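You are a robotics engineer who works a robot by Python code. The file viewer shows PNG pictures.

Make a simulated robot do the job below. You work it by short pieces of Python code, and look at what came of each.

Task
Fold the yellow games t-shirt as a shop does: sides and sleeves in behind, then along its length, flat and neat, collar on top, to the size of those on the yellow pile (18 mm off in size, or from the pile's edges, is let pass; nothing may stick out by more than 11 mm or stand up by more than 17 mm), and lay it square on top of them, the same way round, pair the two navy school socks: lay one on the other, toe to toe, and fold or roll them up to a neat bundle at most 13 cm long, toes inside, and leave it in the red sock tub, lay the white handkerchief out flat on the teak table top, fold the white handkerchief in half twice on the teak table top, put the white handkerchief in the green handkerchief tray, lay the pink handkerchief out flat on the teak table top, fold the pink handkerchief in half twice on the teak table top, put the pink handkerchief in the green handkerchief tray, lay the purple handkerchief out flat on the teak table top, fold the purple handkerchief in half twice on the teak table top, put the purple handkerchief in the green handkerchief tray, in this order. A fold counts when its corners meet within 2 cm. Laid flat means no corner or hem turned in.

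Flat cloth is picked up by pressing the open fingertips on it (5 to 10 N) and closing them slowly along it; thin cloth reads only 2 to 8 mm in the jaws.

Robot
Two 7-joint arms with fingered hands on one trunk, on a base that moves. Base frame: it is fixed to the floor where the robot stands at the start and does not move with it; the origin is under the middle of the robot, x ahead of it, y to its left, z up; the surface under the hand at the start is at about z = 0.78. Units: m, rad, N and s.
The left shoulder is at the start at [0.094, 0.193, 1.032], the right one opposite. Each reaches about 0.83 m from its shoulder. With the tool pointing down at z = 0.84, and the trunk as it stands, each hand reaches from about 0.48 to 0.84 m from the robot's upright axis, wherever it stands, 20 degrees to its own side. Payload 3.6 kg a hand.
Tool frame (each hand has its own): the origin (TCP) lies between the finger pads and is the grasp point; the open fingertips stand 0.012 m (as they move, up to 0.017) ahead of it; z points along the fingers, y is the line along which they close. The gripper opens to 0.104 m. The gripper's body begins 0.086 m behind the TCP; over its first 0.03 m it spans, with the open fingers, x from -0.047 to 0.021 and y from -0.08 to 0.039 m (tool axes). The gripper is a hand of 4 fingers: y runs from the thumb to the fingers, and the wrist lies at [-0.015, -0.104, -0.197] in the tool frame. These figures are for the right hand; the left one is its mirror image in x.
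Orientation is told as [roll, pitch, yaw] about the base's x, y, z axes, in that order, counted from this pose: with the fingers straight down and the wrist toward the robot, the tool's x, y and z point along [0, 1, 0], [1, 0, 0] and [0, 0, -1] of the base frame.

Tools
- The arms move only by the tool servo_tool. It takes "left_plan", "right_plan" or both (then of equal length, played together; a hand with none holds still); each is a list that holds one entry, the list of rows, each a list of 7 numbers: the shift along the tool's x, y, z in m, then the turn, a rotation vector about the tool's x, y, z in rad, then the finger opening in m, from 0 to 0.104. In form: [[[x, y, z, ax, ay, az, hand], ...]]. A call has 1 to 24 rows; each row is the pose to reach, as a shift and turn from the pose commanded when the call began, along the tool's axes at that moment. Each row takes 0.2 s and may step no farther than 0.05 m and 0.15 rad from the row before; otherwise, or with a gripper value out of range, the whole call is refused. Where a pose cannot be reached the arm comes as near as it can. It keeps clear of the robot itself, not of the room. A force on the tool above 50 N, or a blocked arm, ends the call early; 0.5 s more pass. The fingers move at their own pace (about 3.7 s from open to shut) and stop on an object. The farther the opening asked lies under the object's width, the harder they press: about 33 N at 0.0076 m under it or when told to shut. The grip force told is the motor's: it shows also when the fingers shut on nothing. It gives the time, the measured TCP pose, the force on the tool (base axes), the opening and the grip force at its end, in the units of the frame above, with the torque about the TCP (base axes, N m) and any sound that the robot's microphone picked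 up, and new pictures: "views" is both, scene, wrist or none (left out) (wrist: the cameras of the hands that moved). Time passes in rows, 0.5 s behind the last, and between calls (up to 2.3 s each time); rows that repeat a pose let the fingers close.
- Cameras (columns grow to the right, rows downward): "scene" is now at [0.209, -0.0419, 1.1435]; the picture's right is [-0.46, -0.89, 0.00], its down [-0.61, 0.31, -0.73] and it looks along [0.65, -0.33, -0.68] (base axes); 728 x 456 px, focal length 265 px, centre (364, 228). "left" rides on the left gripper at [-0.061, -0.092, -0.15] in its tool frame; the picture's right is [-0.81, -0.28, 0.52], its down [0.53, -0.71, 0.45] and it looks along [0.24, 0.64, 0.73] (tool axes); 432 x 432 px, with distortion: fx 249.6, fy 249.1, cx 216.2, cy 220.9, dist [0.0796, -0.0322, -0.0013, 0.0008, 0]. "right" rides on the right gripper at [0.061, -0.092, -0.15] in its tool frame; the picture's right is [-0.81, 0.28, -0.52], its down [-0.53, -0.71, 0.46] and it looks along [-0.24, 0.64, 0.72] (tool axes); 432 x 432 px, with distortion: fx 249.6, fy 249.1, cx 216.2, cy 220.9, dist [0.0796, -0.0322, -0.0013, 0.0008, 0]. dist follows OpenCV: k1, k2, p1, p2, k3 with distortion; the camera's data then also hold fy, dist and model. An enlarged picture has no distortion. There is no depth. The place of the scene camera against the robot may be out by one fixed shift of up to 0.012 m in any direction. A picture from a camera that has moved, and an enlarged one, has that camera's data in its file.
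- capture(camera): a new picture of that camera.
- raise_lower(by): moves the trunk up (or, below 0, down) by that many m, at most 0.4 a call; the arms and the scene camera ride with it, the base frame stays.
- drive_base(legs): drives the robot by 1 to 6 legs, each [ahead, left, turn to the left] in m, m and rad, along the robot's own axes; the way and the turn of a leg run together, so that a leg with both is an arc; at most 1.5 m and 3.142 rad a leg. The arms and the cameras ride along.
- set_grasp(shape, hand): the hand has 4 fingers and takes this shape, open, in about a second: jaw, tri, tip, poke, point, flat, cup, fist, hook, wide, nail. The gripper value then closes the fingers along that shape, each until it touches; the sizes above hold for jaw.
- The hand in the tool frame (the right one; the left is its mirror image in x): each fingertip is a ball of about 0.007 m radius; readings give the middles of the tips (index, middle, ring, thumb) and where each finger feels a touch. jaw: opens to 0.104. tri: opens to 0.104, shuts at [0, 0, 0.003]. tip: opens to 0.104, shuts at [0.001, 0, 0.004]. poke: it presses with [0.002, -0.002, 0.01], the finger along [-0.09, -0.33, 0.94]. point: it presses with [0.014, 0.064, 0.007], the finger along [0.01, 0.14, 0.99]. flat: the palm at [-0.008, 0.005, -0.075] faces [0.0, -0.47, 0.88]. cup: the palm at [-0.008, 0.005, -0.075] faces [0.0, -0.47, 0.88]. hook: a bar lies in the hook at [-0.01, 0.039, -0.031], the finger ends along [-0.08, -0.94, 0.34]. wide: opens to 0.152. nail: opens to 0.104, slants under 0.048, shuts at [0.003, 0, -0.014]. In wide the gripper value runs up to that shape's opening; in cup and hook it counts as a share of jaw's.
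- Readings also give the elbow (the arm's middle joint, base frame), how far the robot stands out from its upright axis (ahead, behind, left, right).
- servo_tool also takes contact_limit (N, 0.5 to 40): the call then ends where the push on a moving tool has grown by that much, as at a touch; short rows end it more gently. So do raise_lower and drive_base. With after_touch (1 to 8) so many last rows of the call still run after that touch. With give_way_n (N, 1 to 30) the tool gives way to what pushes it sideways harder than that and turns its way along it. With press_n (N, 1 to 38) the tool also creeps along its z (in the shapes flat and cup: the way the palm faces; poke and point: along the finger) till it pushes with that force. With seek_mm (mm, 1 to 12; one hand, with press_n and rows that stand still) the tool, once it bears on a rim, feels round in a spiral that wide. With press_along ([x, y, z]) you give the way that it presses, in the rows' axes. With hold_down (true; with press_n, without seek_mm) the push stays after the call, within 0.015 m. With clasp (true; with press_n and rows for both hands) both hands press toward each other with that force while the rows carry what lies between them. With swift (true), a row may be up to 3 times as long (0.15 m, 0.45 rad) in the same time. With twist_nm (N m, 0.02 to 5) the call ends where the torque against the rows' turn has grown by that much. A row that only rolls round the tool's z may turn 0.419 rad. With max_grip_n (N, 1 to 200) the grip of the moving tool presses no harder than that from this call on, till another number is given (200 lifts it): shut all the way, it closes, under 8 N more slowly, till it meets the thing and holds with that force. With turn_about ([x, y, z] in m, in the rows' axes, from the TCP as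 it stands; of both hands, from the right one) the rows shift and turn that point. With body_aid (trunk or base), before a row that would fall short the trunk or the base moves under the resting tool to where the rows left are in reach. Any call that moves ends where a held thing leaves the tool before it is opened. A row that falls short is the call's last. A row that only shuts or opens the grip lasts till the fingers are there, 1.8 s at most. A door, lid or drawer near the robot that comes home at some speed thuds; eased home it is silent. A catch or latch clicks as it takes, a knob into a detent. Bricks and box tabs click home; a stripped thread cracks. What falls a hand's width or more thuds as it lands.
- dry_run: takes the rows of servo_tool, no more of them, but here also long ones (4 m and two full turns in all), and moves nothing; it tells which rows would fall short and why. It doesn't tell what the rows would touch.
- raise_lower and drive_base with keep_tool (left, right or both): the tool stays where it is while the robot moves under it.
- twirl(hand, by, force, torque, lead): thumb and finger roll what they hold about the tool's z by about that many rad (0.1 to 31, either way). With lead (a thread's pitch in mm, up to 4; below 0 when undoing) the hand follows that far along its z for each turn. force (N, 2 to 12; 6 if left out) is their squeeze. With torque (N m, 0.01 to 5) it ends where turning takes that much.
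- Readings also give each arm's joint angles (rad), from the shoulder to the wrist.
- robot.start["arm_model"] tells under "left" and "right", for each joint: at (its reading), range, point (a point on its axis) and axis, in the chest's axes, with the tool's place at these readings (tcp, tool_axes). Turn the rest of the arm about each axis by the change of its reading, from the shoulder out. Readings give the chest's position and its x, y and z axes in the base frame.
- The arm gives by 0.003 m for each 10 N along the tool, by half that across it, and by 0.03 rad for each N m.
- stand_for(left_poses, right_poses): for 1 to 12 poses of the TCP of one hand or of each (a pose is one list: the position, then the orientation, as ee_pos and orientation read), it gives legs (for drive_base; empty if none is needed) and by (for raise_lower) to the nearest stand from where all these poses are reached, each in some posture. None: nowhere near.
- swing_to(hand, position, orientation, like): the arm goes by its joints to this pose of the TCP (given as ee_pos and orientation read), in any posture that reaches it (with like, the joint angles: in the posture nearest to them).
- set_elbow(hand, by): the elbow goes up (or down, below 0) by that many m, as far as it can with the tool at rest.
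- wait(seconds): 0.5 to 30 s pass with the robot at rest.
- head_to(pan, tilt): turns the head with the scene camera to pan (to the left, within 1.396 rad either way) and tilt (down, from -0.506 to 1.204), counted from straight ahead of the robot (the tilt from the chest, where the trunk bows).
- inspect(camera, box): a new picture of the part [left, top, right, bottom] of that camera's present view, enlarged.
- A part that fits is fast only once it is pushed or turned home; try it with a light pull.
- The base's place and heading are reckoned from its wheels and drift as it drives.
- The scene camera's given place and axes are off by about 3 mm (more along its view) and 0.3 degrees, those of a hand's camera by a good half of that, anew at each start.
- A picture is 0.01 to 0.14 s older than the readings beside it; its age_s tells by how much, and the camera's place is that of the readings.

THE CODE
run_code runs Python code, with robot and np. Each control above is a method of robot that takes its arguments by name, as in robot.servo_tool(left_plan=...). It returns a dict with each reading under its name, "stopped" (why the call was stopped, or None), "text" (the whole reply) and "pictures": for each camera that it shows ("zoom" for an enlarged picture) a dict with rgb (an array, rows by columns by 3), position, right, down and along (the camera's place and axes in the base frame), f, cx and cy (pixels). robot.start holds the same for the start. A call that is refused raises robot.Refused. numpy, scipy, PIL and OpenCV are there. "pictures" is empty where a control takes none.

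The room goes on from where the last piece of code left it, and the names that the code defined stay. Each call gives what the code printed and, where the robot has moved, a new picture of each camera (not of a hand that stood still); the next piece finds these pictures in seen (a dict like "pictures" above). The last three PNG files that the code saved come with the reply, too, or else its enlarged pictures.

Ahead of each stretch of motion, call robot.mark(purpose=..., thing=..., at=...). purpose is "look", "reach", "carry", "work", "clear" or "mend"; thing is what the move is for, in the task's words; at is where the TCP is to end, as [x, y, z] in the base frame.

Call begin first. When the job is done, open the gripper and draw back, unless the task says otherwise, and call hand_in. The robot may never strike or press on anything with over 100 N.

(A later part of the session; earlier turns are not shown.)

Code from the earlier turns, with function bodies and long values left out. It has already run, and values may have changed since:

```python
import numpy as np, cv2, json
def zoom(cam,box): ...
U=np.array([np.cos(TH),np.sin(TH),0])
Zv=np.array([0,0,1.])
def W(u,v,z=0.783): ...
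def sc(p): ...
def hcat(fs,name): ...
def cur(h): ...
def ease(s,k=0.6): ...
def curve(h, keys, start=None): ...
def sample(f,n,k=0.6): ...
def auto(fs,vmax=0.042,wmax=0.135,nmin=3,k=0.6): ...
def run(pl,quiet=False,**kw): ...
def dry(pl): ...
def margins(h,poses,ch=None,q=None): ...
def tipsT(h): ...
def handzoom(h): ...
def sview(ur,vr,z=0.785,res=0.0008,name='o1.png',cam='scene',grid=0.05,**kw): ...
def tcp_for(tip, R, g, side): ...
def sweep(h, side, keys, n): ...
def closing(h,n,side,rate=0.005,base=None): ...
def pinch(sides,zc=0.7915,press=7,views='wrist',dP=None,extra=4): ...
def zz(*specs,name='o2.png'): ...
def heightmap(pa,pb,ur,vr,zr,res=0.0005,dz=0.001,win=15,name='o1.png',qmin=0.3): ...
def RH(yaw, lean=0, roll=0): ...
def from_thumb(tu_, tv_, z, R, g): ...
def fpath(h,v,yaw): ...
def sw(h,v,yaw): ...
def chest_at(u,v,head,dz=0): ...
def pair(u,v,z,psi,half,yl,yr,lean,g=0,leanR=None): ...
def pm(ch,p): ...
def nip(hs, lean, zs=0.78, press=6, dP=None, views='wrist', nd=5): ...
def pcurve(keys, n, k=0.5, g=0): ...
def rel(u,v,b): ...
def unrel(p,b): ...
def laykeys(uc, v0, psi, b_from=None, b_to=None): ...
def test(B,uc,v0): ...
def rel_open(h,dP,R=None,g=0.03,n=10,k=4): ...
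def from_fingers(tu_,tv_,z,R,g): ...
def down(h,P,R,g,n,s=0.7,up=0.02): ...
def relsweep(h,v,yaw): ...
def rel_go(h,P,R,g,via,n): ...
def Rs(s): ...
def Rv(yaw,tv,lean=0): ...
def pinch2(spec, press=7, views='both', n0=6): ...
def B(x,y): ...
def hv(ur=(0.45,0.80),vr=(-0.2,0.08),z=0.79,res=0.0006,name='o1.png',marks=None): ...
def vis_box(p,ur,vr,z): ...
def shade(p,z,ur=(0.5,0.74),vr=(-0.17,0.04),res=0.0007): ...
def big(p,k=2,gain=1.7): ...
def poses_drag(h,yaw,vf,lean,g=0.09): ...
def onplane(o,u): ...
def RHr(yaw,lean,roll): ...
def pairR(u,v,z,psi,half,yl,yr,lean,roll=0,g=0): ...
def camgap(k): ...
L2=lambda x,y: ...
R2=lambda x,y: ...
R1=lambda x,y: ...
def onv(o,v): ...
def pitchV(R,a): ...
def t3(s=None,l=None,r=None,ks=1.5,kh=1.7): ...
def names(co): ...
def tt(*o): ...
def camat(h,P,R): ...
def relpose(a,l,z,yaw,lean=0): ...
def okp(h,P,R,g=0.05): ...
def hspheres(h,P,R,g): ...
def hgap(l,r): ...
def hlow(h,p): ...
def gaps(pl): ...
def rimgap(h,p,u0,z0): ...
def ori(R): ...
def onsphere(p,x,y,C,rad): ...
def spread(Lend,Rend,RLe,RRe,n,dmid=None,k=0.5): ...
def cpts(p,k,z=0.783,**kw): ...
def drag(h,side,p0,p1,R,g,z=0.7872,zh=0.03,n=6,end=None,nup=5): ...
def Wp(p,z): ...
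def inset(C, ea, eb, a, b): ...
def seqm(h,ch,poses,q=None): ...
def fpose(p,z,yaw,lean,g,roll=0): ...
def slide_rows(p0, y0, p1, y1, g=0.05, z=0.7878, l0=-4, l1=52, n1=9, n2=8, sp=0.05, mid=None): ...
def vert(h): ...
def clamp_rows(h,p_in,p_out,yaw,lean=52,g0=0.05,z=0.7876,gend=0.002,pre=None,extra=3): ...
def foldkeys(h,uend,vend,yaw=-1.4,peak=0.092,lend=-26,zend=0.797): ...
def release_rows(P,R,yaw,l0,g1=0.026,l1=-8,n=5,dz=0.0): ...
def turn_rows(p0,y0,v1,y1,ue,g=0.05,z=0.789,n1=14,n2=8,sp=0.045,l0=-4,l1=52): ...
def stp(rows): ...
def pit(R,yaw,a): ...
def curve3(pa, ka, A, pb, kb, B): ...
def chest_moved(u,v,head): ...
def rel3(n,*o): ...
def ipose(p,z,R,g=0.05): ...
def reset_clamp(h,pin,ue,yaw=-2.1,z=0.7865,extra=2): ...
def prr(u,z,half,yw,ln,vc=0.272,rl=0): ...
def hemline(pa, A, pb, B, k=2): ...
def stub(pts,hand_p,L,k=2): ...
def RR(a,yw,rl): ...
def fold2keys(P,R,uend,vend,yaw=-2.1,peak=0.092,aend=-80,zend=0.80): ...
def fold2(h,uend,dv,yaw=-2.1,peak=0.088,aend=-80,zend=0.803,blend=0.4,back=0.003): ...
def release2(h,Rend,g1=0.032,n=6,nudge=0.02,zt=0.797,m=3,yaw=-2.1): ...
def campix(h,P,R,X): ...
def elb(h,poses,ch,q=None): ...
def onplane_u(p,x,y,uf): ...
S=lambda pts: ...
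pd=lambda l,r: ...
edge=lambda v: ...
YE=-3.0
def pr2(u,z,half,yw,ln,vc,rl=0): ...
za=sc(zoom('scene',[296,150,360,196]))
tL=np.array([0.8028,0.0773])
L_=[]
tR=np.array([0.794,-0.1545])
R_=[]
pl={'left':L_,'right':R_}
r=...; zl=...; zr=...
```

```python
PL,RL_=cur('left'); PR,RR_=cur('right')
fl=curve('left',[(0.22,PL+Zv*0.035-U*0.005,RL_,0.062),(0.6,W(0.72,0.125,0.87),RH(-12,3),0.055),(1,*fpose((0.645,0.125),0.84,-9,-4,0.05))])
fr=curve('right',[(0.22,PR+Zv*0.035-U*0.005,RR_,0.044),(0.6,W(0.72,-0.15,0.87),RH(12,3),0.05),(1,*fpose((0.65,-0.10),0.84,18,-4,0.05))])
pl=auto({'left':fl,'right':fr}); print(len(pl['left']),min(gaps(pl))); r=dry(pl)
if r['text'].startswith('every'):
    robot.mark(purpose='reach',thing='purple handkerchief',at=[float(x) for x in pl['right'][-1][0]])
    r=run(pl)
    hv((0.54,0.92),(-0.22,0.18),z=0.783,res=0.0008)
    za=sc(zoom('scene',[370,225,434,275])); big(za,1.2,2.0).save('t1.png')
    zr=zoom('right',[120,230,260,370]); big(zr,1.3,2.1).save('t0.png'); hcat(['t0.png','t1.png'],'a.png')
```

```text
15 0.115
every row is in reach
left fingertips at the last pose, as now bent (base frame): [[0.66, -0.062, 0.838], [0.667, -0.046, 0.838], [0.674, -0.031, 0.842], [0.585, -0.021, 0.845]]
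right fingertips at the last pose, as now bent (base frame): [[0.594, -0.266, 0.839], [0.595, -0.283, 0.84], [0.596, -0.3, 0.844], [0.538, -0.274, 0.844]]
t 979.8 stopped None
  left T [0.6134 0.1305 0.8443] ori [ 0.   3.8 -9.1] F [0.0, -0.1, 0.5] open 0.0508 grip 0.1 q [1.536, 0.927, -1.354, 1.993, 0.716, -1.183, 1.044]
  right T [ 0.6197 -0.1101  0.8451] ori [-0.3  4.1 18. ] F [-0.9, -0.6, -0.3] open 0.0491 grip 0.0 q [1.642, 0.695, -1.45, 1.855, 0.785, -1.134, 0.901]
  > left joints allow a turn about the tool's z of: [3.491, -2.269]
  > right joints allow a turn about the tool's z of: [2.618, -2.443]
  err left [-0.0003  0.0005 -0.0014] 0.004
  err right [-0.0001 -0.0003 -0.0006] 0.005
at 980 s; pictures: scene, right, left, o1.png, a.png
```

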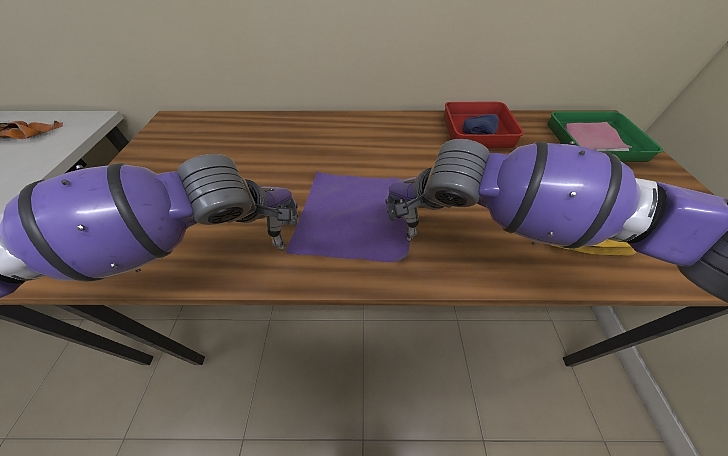

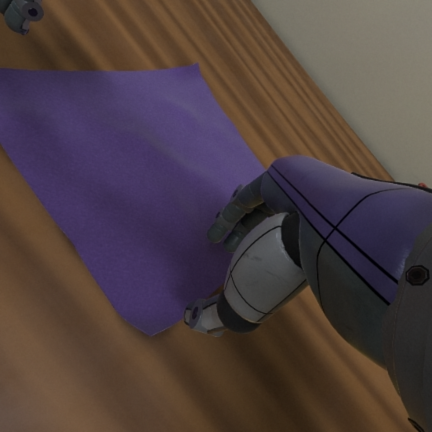

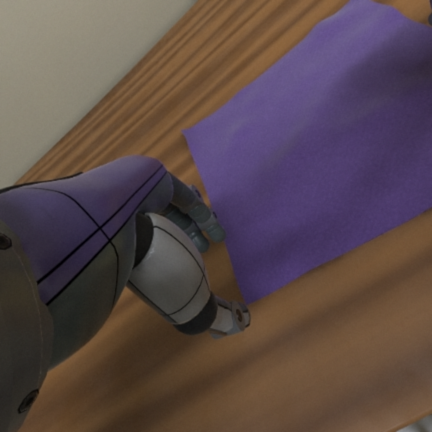

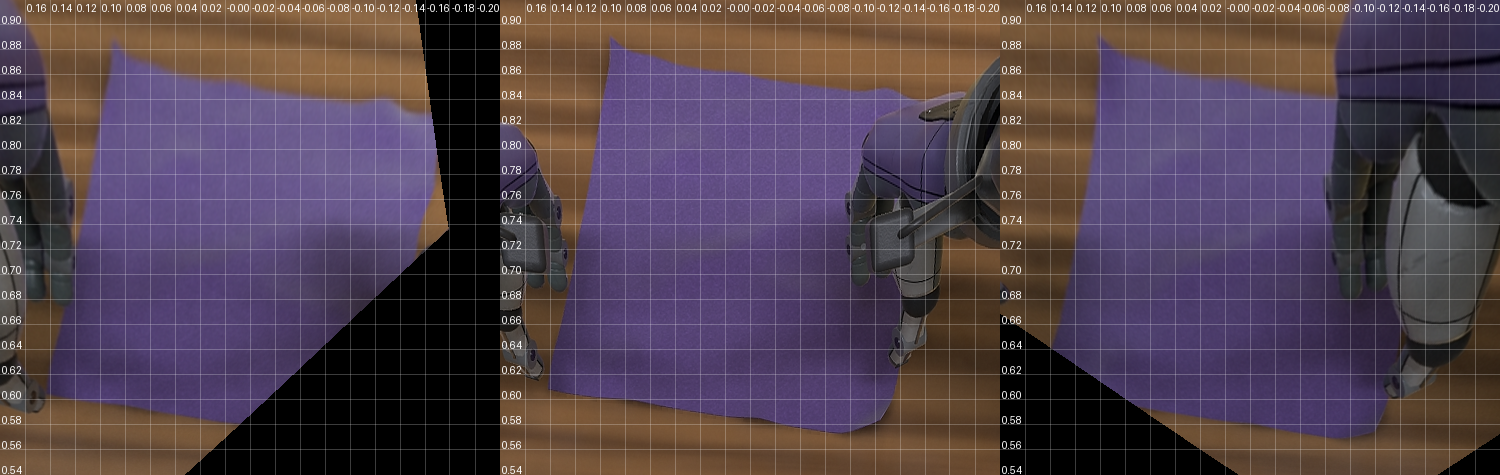

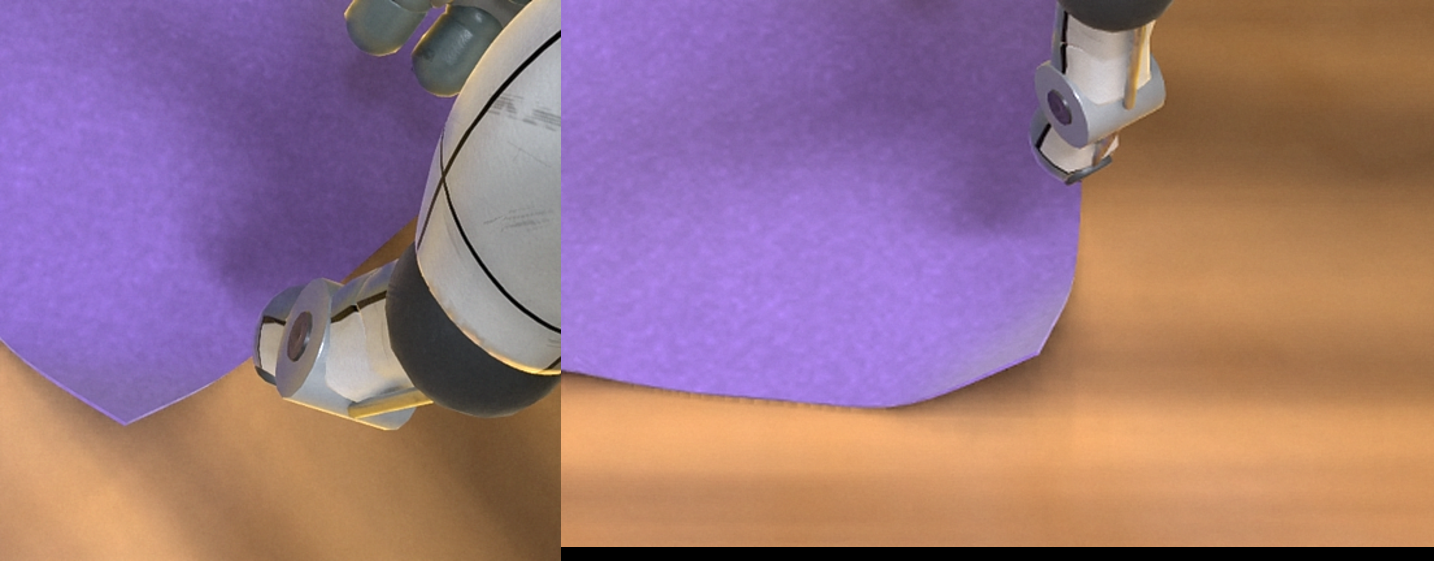

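```python
print('NR',tt((zr,126/1.3,424/1.3),(za,(1040-561)/1.2,354/1.2)))
zl=zoom('left',[160,105,220,165]); zr2=zoom('right',[170,40,230,100]); zs=sc(zoom('scene',[296,158,344,188]))
big(zl,1,2.0).save('t0.png'); big(zr2,1,2.1).save('t1.png'); big(zs,0.95,2.0).save('t2.png'); hcat(['t0.png','t1.png','t2.png'],'a.png')
```

```text
NR (array([ 0.5702, -0.1173,  0.8055]), np.float64(0.0022))
at 980 s; pictures: a.png
```

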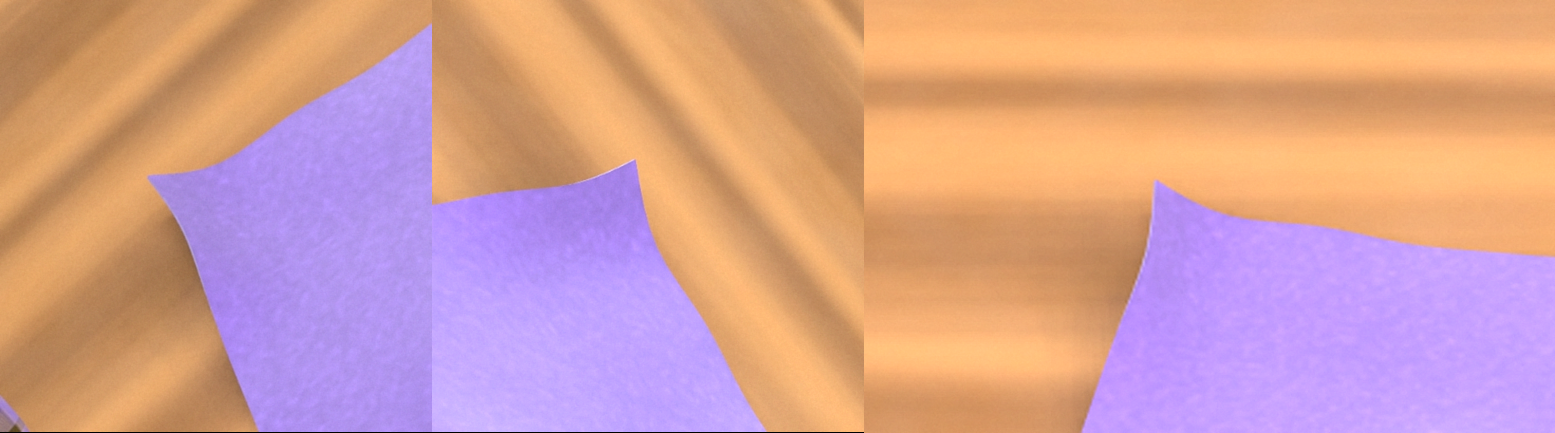

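```python
print('FL',tt((zl,148,176),(zr2,636-432,160)),tt((zl,148,176),(zr2,636-432,160),(zs,(1156-864)/0.95,180/0.95)))
zl3=zoom('left',[320,0,400,80]); big(zl3,2,2.0).save('a.png')
```

```text
FL (array([0.8672, 0.0895, 0.7969]), np.float64(0.0011)) (array([0.8711, 0.0897, 0.7959]), np.float64(0.0027))
at 980 s; pictures: a.png
```

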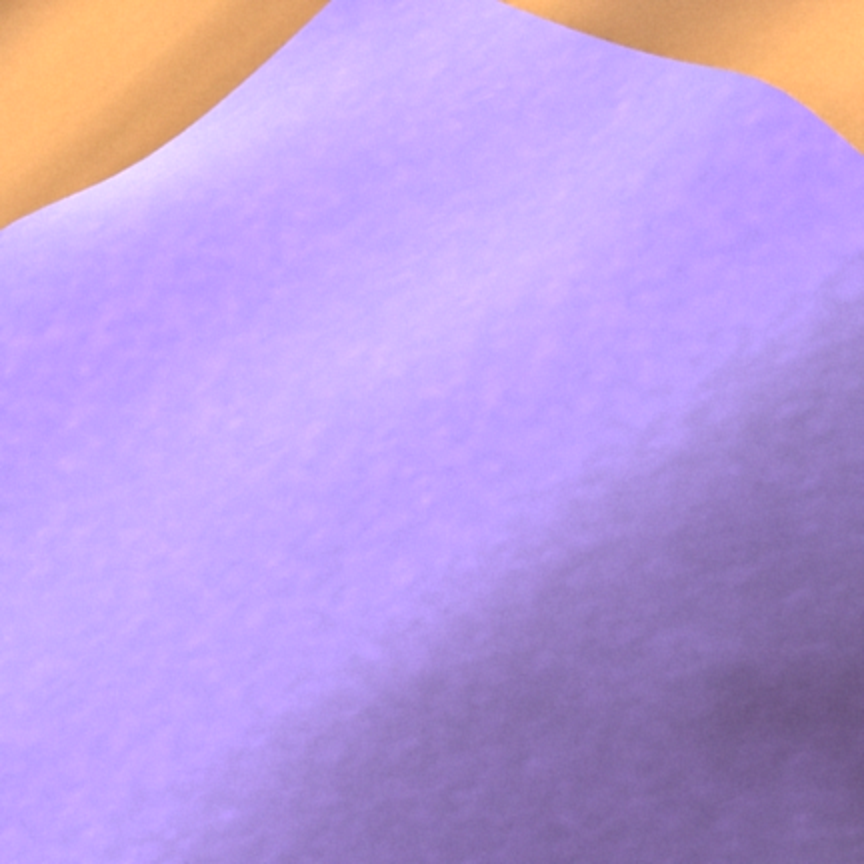

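```python
pL=np.array([0.634,0.109]); pRa=np.array([0.606,-0.088]); pRb=np.array([0.577,-0.109])
L_=sample(curve('left',[(0.7,*fpose(pL,0.80,-9,-4,0.05)),(1,*fpose(pL,0.7872,-9,-4,0.05))]),5)+[fpose(pL,0.7872,-9,-4,0.05)]*4
R_=sample(curve('right',[(0.4,*fpose(pRa+[0.012,0.003],0.805,22,-4,0.05)),(0.62,*fpose(pRa,0.792,24,-4,0.05)),(0.88,*fpose(pRb+[0.004,0.003],0.7905,24,-4,0.05)),(1,*fpose(pRb,0.7868,24,-4,0.05))]),9,0.4)
pl={'left':L_,'right':R_}; print(min(gaps(pl)))
robot.mark(purpose='work',thing='purple handkerchief',at=[float(x) for x in R_[-1][0]])
r=run(pl); print(np.round(tipsT('left'),4)); print(np.round(tipsT('right'),4))
zl=zoom('left',[150,190,330,370]); zr=zoom('right',[122,170,302,350])
big(zl,1.7,1.9).save('t0.png'); big(zr,1.7,2.1).save('t1.png'); hcat(['t0.png','t1.png'],'h.png')
zs=sview((0.48,0.90),(-0.22,0.18),z=0.783,res=0.0005,grid=0.02)
```

```text
0.093
t 981.9 stopped None
  left T [0.6026 0.1135 0.7944] ori [-0.1  4.2 -9.1] F [0.0, -0.1, 3.0] open 0.0509 grip 0.1 q [1.463, 0.866, -1.415, 1.944, 0.593, -1.134, 1.119]
  right T [ 0.5489 -0.1216  0.7942] ori [ 0.2  3.6 23.8] F [-0.1, -0.3, 2.5] open 0.0494 grip 0.1 q [1.506, 0.831, -1.524, 2.046, 0.611, -1.035, 0.942]
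  > left joints allow a turn about the tool's z of: [3.491, -2.269]
  > right joints allow a turn about the tool's z of: [2.269, -3.491]
  err left [-0.0001 -0.0004  0.0015] 0.004
  err right [0.0009 0.0003 0.0017] 0.008
[[0.6332 0.1025 0.7877]
 [0.6356 0.1195 0.7874]
 [0.6403 0.1355 0.7902]
 [0.5688 0.1192 0.7947]]
[[ 0.5754 -0.1033  0.788 ]
 [ 0.5825 -0.1187  0.7879]
 [ 0.5891 -0.1342  0.7915]
 [ 0.5178 -0.1354  0.7938]]
at 982 s; pictures: scene, right, left, h.png, o1.png
```

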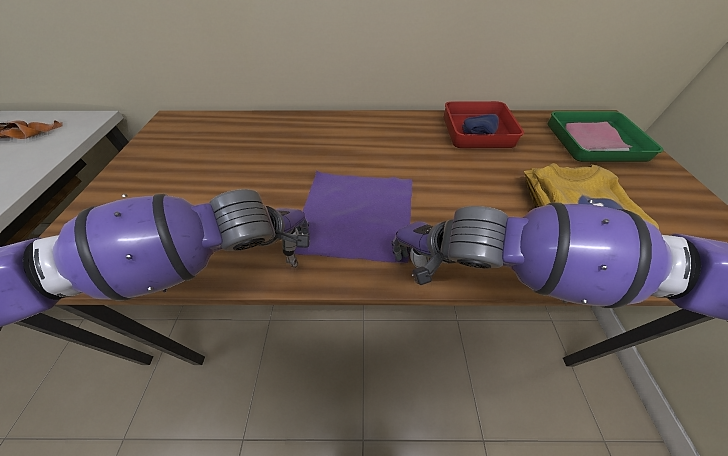

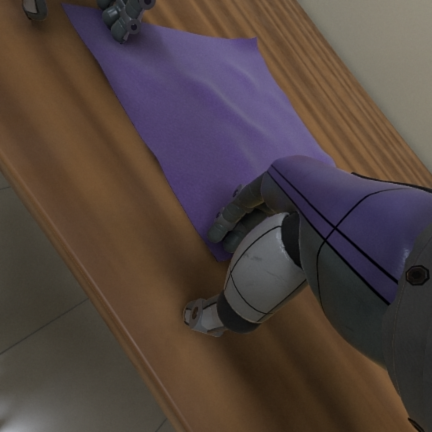

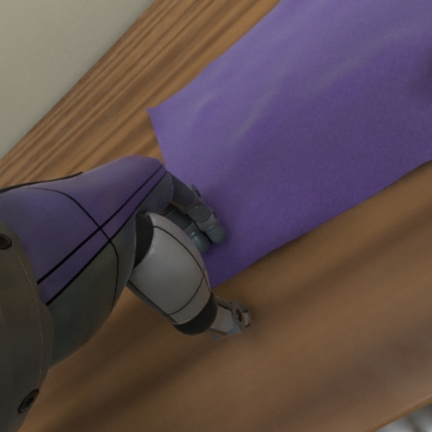

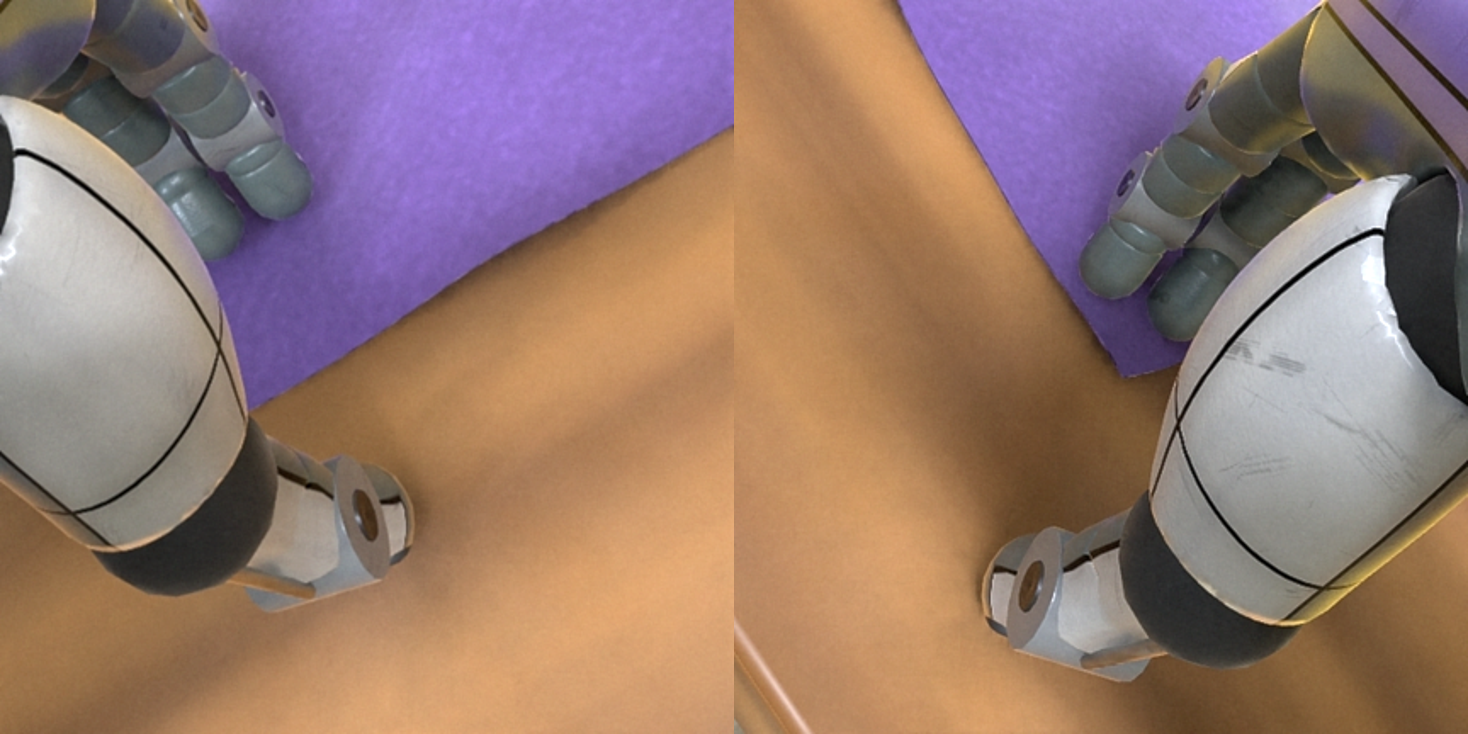

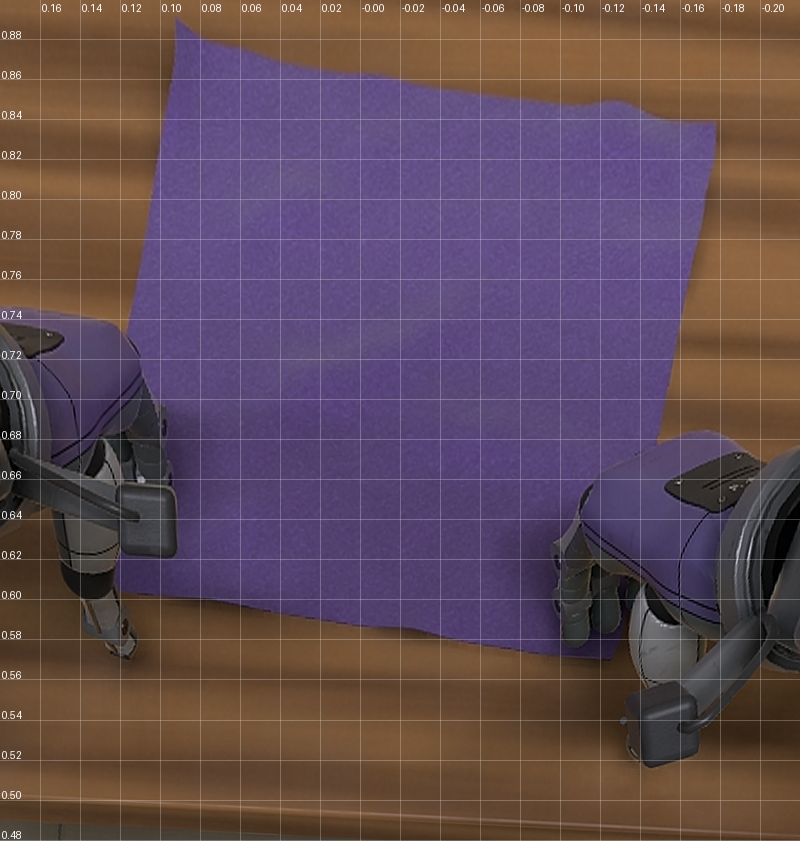

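```python
dL=np.array([-0.102,-0.004]); dR=np.array([-0.079,-0.009]); n=9
L_=[fpose(pL+dL*ease((i+1)/n,0.5),0.787,-9+5*ease((i+1)/n,0.5),-4,0.05) for i in range(n)]
R_=[fpose(pRb+dR*ease((i+1)/n,0.5),0.7866,24+3*ease((i+1)/n,0.5),-4,0.05) for i in range(n)]
pl={'left':L_,'right':R_}; print(min(gaps(pl))); r=dry(pl)
if r['text'].startswith('every'):
    robot.mark(purpose='work',thing='purple handkerchief',at=[float(x) for x in R_[-1][0]])
    r=run(pl); print(np.round(tipsT('left'),4)); print(np.round(tipsT('right'),4))
    hv((0.46,0.82),(-0.20,0.18),z=0.782,res=0.0007)
```

```text
0.129
every row is in reach
left fingertips at the last pose, as now bent (base frame): [[0.539, -0.048, 0.786], [0.546, -0.032, 0.786], [0.552, -0.017, 0.789], [0.479, -0.02, 0.792]]
right fingertips at the last pose, as now bent (base frame): [[0.446, -0.242, 0.785], [0.449, -0.259, 0.785], [0.453, -0.275, 0.789], [0.383, -0.261, 0.791]]
t 984.2 stopped None
  left T [0.5014 0.1071 0.7942] ori [ 0.   3.8 -4. ] F [1.3, -0.3, 5.1] open 0.0508 grip 0.1 q [1.319, 0.942, -1.454, 2.293, 0.36, -1.37, 1.408]
  right T [ 0.4706 -0.1325  0.7943] ori [-0.3  3.6 27.3] F [0.5, -1.1, 4.9] open 0.0493 grip 0.1 q [1.415, 0.974, -1.567, 2.302, 0.456, -1.077, 1.011]
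  > left joints allow a turn about the tool's z of: [4.363, -1.571]
  > right joints allow a turn about the tool's z of: [1.047, -4.014]
  err left [ 0.001  -0.0001  0.0015] 0.004
  err right [ 0.0008 -0.0002  0.002 ] 0.01
[[0.5329 0.0989 0.7877]
 [0.5338 0.1159 0.7875]
 [0.537  0.1324 0.7903]
 [0.4672 0.1098 0.7943]]
[[ 0.4959 -0.1127  0.7881]
 [ 0.5039 -0.1276  0.7881]
 [ 0.5115 -0.1427  0.7918]
 [ 0.4404 -0.1482  0.7939]]
at 984 s; pictures: scene, right, left, o1.png
```

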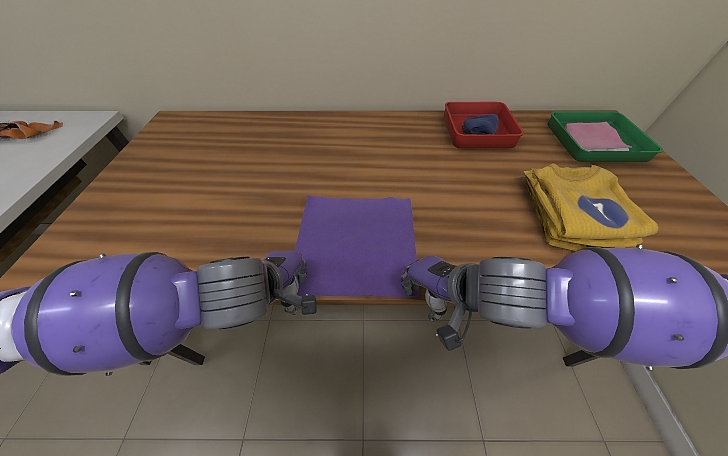

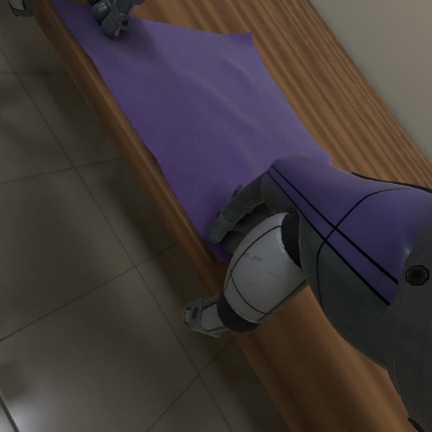

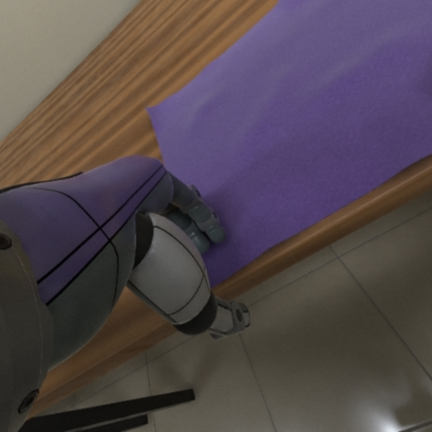

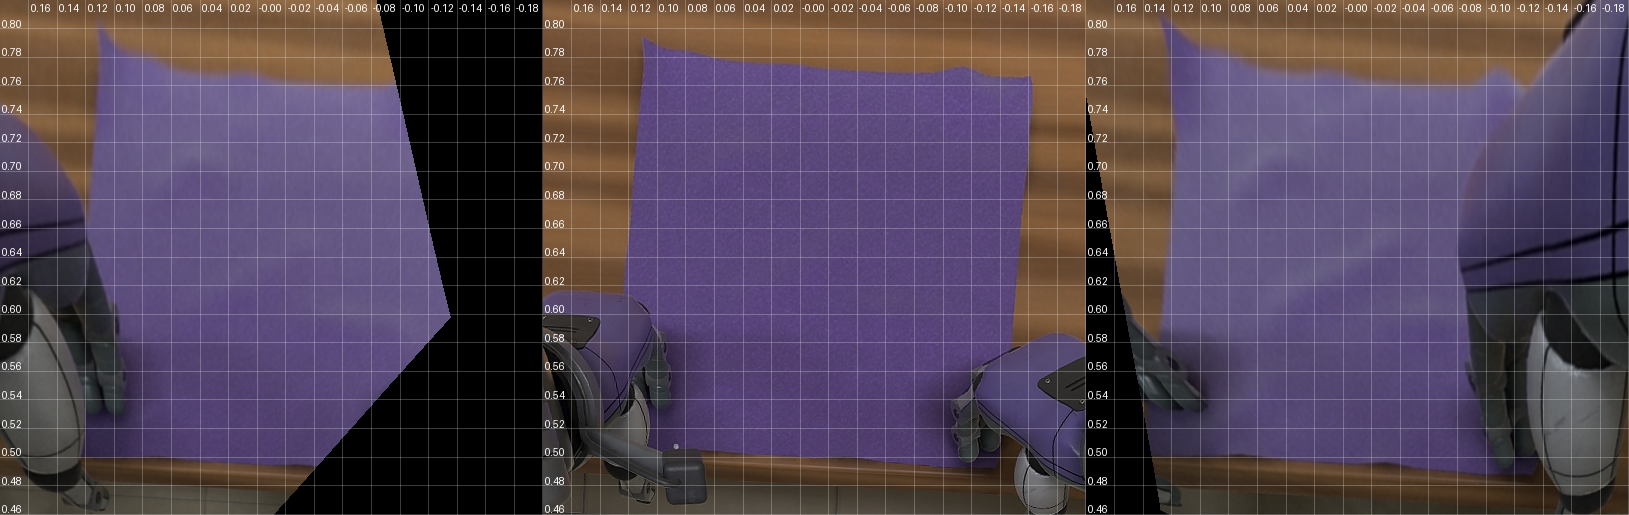

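```python
vL,vR=0.109,-0.107
hL=np.array([edge(vL)+0.024,vL]); hR=np.array([edge(vR)+0.024,vR])
fl=curve('left',[(0.2,*fpose(pL+dL,0.802,-4,2,0.05)),(0.6,*fpose(hL+[0.001,0],0.816,YE,28,0.05)),(1,*fpose(hL,0.81,YE,52,0.05))])
fr=curve('right',[(0.2,*fpose(pRb+dR,0.802,24,2,0.05)),(0.6,*fpose(hR+[-0.002,-0.003],0.816,10,28,0.05)),(1,*fpose(hR,0.81,YE,52,0.05))])
pl=auto({'left':fl,'right':fr}); print(len(pl['left']),min(gaps(pl))); r=dry(pl)
if r['text'].startswith('every'):
    robot.mark(purpose='reach',thing='purple handkerchief',at=[float(x) for x in pl['right'][-1][0]])
    r=run(pl); print(np.round(tipsT('left'),4)); print(np.round(tipsT('right'),4))
    zl=zoom('left',[170,110,430,370]); zr=zoom('right',[10,110,270,370])
    big(zl,1.7,1.9).save('t0.png'); big(zr,1.7,2.1).save('t1.png'); hcat(['t0.png','t1.png'],'h.png')
    zs=sview((0.44,0.82),(-0.20,0.18),z=0.782,res=0.0005,grid=0.02)
```

```text
13 0.05
every row is in reach
left fingertips at the last pose, as now bent (base frame): [[0.529, -0.041, 0.81], [0.534, -0.025, 0.81], [0.539, -0.008, 0.813], [0.492, -0.022, 0.758]]
right fingertips at the last pose, as now bent (base frame): [[0.463, -0.235, 0.808], [0.457, -0.251, 0.808], [0.449, -0.266, 0.811], [0.421, -0.228, 0.758]]
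t 987.3 stopped None
  left T [0.4978 0.1095 0.7876] ori [  0.  -51.7  -2.9] F [0.0, 0.2, 0.3] open 0.0508 grip 0.0 q [0.916, 0.855, -1.728, 2.04, -1.225, -1.529, 1.974]
  right T [ 0.4858 -0.107   0.7852] ori [  0.1 -51.3  -3.2] F [-0.8, -0.7, -0.7] open 0.0498 grip 0.0 q [0.815, 0.665, -1.611, 1.986, -1.236, -1.527, 1.817]
  > left joints allow a turn about the tool's z of: [4.712, -2.618]
  > right joints allow a turn about the tool's z of: [2.443, -4.887]
  err left [-0.0006 -0.0007  0.0007] 0.006
  err right [-0.0011 -0.0012 -0.0017] 0.013
[[0.521  0.1023 0.8103]
 [0.5218 0.1194 0.8099]
 [0.5205 0.1365 0.8127]
 [0.4784 0.1108 0.7594]]
[[ 0.5093 -0.1023  0.8075]
 [ 0.5073 -0.1191  0.8086]
 [ 0.5046 -0.1359  0.8096]
 [ 0.4665 -0.106   0.7572]]
at 987 s; pictures: scene, right, left, h.png, o1.png
```

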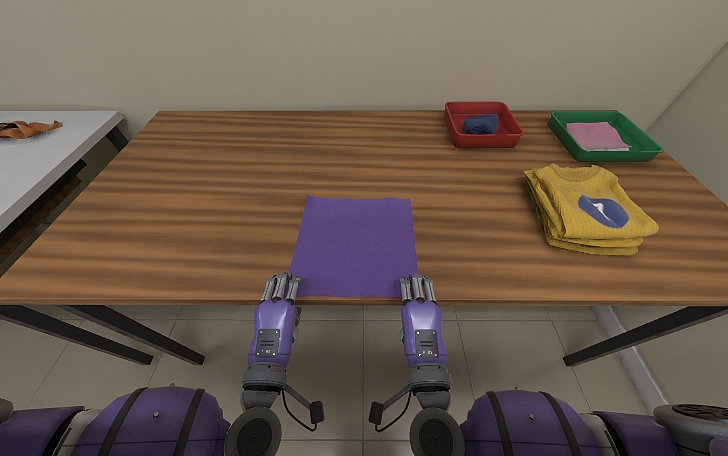

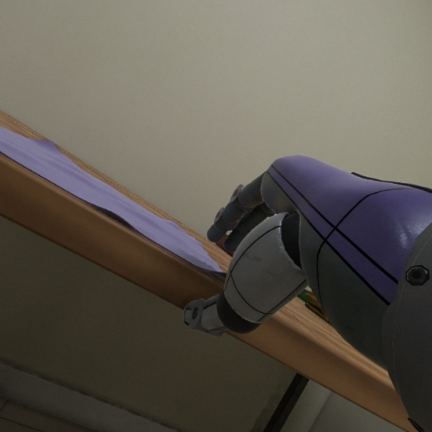

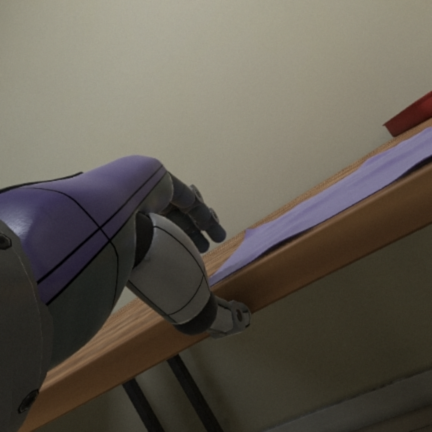

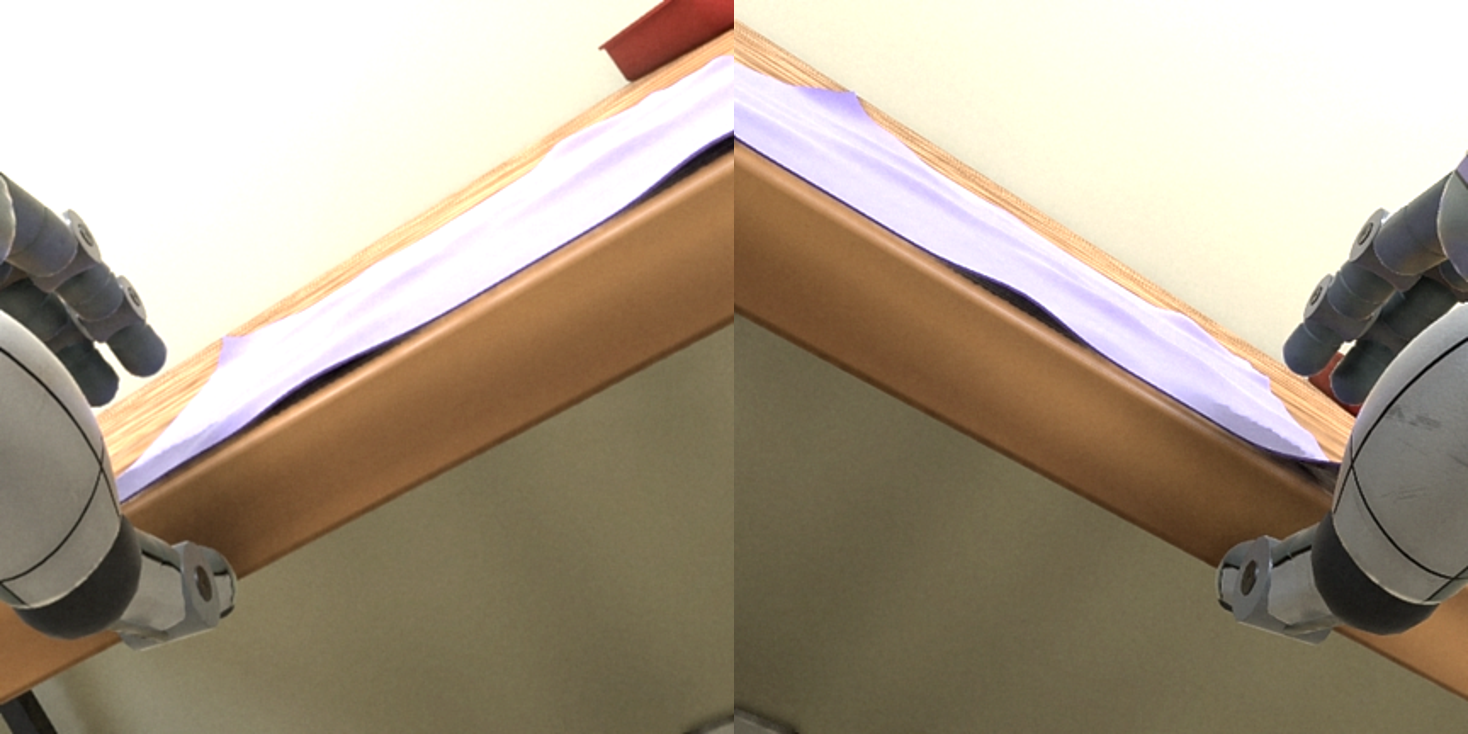

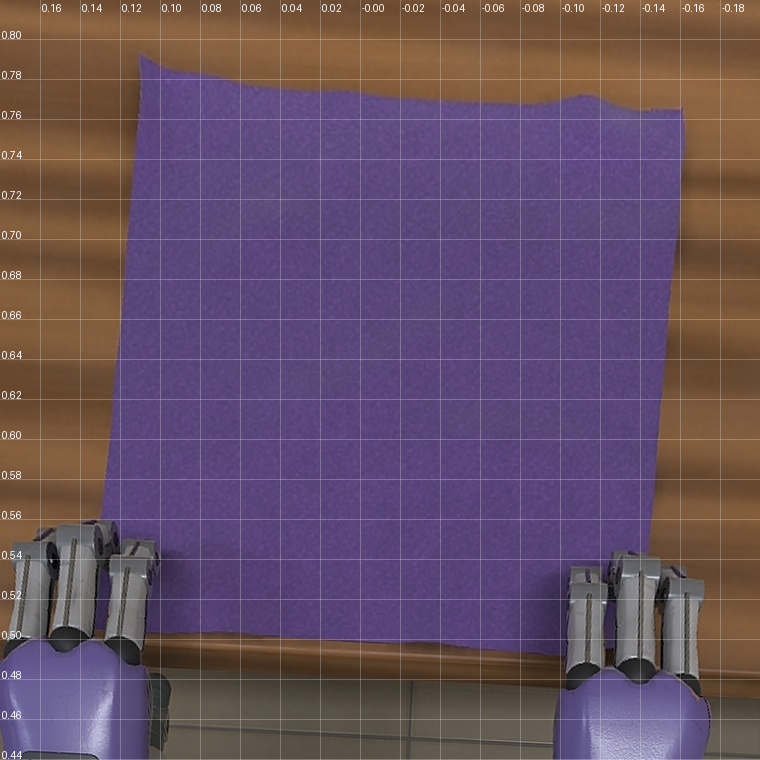

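```python
vL,vR=0.108,-0.112
pl={}
for h,v,z in(('left',vL,0.7863),('right',vR,0.787)):
    pin=np.array([edge(v)+0.0265,v]); pout=np.array([edge(v)-0.002,v]); d=0.008
    pre=[fpose(pin,0.80,YE,52,0.05),fpose(pin,0.791,YE,52,0.05),fpose(pin,z,YE,52,0.05),fpose(pin-[d*0.35,0],z,YE,52,0.05)]
    pl[h]=clamp_rows(h,pin-[d*0.6,0],pout,YE,z=z,pre=pre,extra=3)
robot.mark(purpose='reach',thing='purple handkerchief',at=[float(x) for x in pl['right'][-1][0]])
r=run(pl)
print(np.round(tipsT('left'),4)); print(np.round(tipsT('right'),4))
zl=zoom('left',[150,190,290,330]); zr=zoom('right',[142,190,282,330])
big(zl,1.7,2.1).save('t0.png'); big(zr,1.7,2.3).save('t1.png'); hcat(['t0.png','t1.png'],'h.png')
zs=sview((0.44,0.82),(-0.20,0.18),z=0.782,res=0.0005,grid=0.02)
```

```text
t 991.3 stopped stopped in row 16 (right hand): the force on the tool passed its limit at 60 N (the readings are from after the stop); the commanded pose is now the measured one
  left T [0.4864 0.1094 0.7839] ori [  0.7 -52.5  -3.4] F [-2.3, 1.5, 1.6] open 0.0071 grip 4.9 q [0.876, 0.848, -1.721, 2.026, -1.269, -1.543, 1.972]
  right T [ 0.4731 -0.1092  0.7886] ori [  0.3 -52.3  -3.1] F [0.8, -1.0, 5.7] open 0.0 grip 32.6 q [0.799, 0.681, -1.634, 2.005, -1.278, -1.552, 1.824]
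  > left_touch: [-, -, -, [-0.0001, 0.0016, 0.0076]]
  > left joints allow a turn about the tool's z of: [4.712, -2.618]
  > right joints allow a turn about the tool's z of: [2.443, -4.887]
  > stops so far: 1, the hardest at 60 N
  > stopped in row 16 (right hand): the force on the tool passed its limit at 60 N (the readings are from after the stop); the commanded pose is now the measured one
  err left [-0.0007  0.001   0.0017] 0.011
  err right [-0.0023  0.0024  0.0057] 0.007
[[0.5056 0.1024 0.8032]
 [0.494  0.12   0.7874]
 [0.4926 0.1367 0.7914]
 [0.4869 0.108  0.7794]]
[[ 0.4769 -0.1026  0.7863]
 [ 0.4829 -0.1243  0.7917]
 [ 0.4711 -0.1376  0.7887]
 [ 0.4723 -0.1126  0.7827]]
at 992 s; hardest force stop 60 N; pictures: scene, right, left, h.png, o1.png
```

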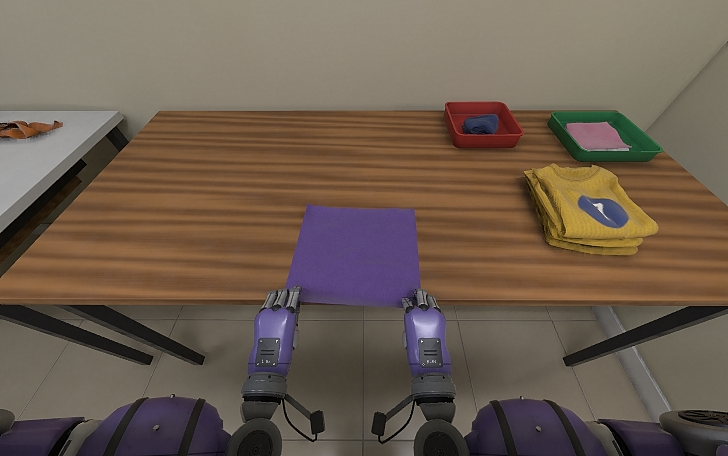

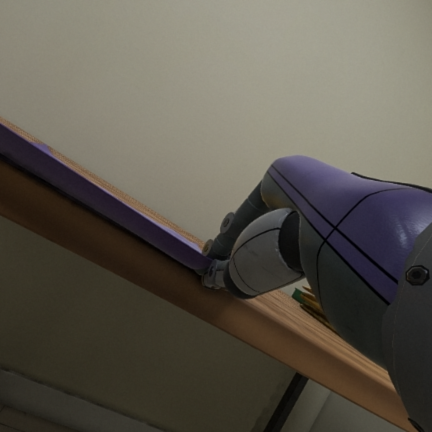

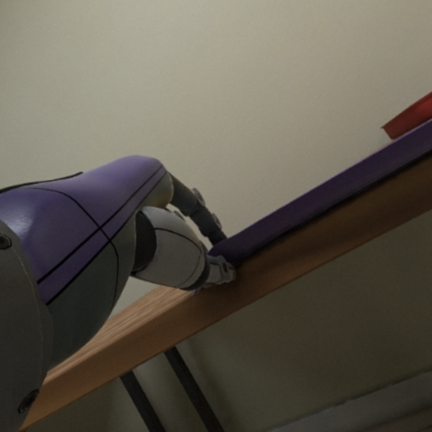

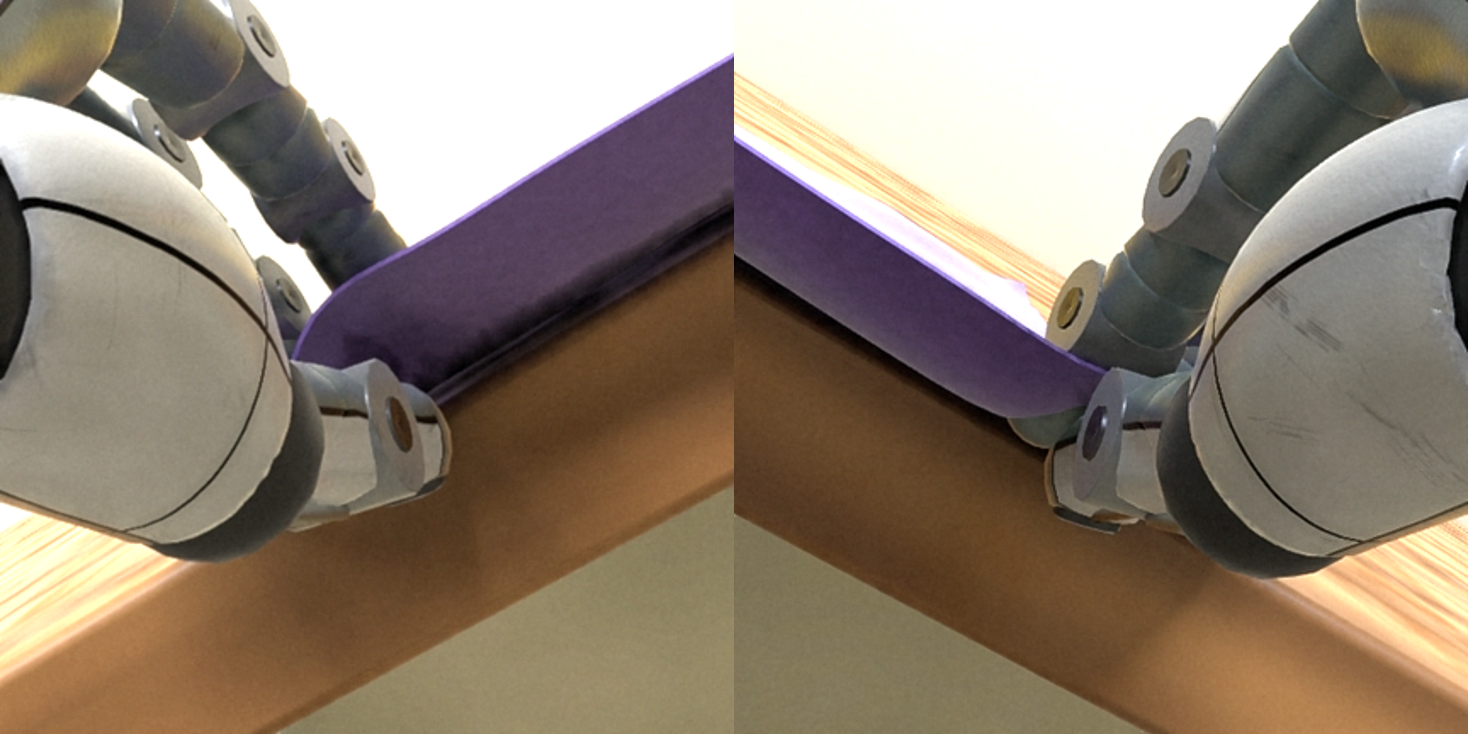

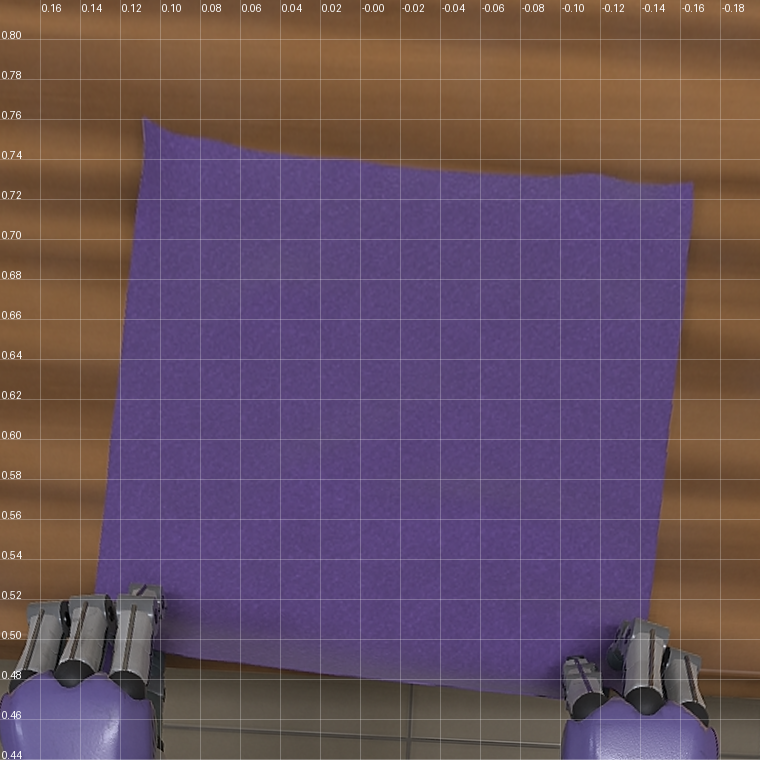

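```python
pl={}
for h in('left','right'):
    P,R=cur(h); d=-U*0.002+Zv*0.002
    pl[h]=[(P+d*k,R,0.0) for k in(0.6,1,1,1,1)]
robot.mark(purpose='mend',thing='purple handkerchief',at=[float(x) for x in pl['left'][-1][0]])
r=run(pl)
print(np.round(tipsT('left'),4)); print(np.round(tipsT('right'),4))
zl=zoom('left',[150,190,290,330]); zr=zoom('right',[142,190,282,330])
big(zl,1.7,2.1).save('t0.png'); big(zr,1.7,2.3).save('t1.png'); hcat(['t0.png','t1.png'],'h.png')
```

```text
t 993.2 stopped None
  left T [0.485  0.1085 0.787 ] ori [  0.5 -52.6  -3.4] F [-0.4, -2.6, 2.1] open 0.0 grip 13.8 q [0.873, 0.852, -1.721, 2.039, -1.276, -1.546, 1.965]
  right T [ 0.4703 -0.1091  0.7889] ori [  0.5 -51.9  -3.3] F [0.3, 1.7, 0.7] open 0.0 grip 32.8 q [0.794, 0.682, -1.635, 2.014, -1.278, -1.553, 1.82]
  > left joints allow a turn about the tool's z of: [4.712, -2.618]
  > right joints allow a turn about the tool's z of: [2.443, -4.887]
  > stops so far: 1, the hardest at 60 N
  err left [ 0.0006 -0.0009  0.0011] 0.004
  err right [-0.0008  0.0001 -0.0017] 0.007
[[0.4983 0.1017 0.8006]
 [0.4934 0.1206 0.7873]
 [0.4904 0.1356 0.7919]
 [0.4891 0.1046 0.7885]]
[[ 0.4736 -0.1034  0.7874]
 [ 0.4776 -0.1241  0.7899]
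 [ 0.4682 -0.1375  0.789 ]
 [ 0.4704 -0.1141  0.7858]]
at 993 s; pictures: scene, h.png
```

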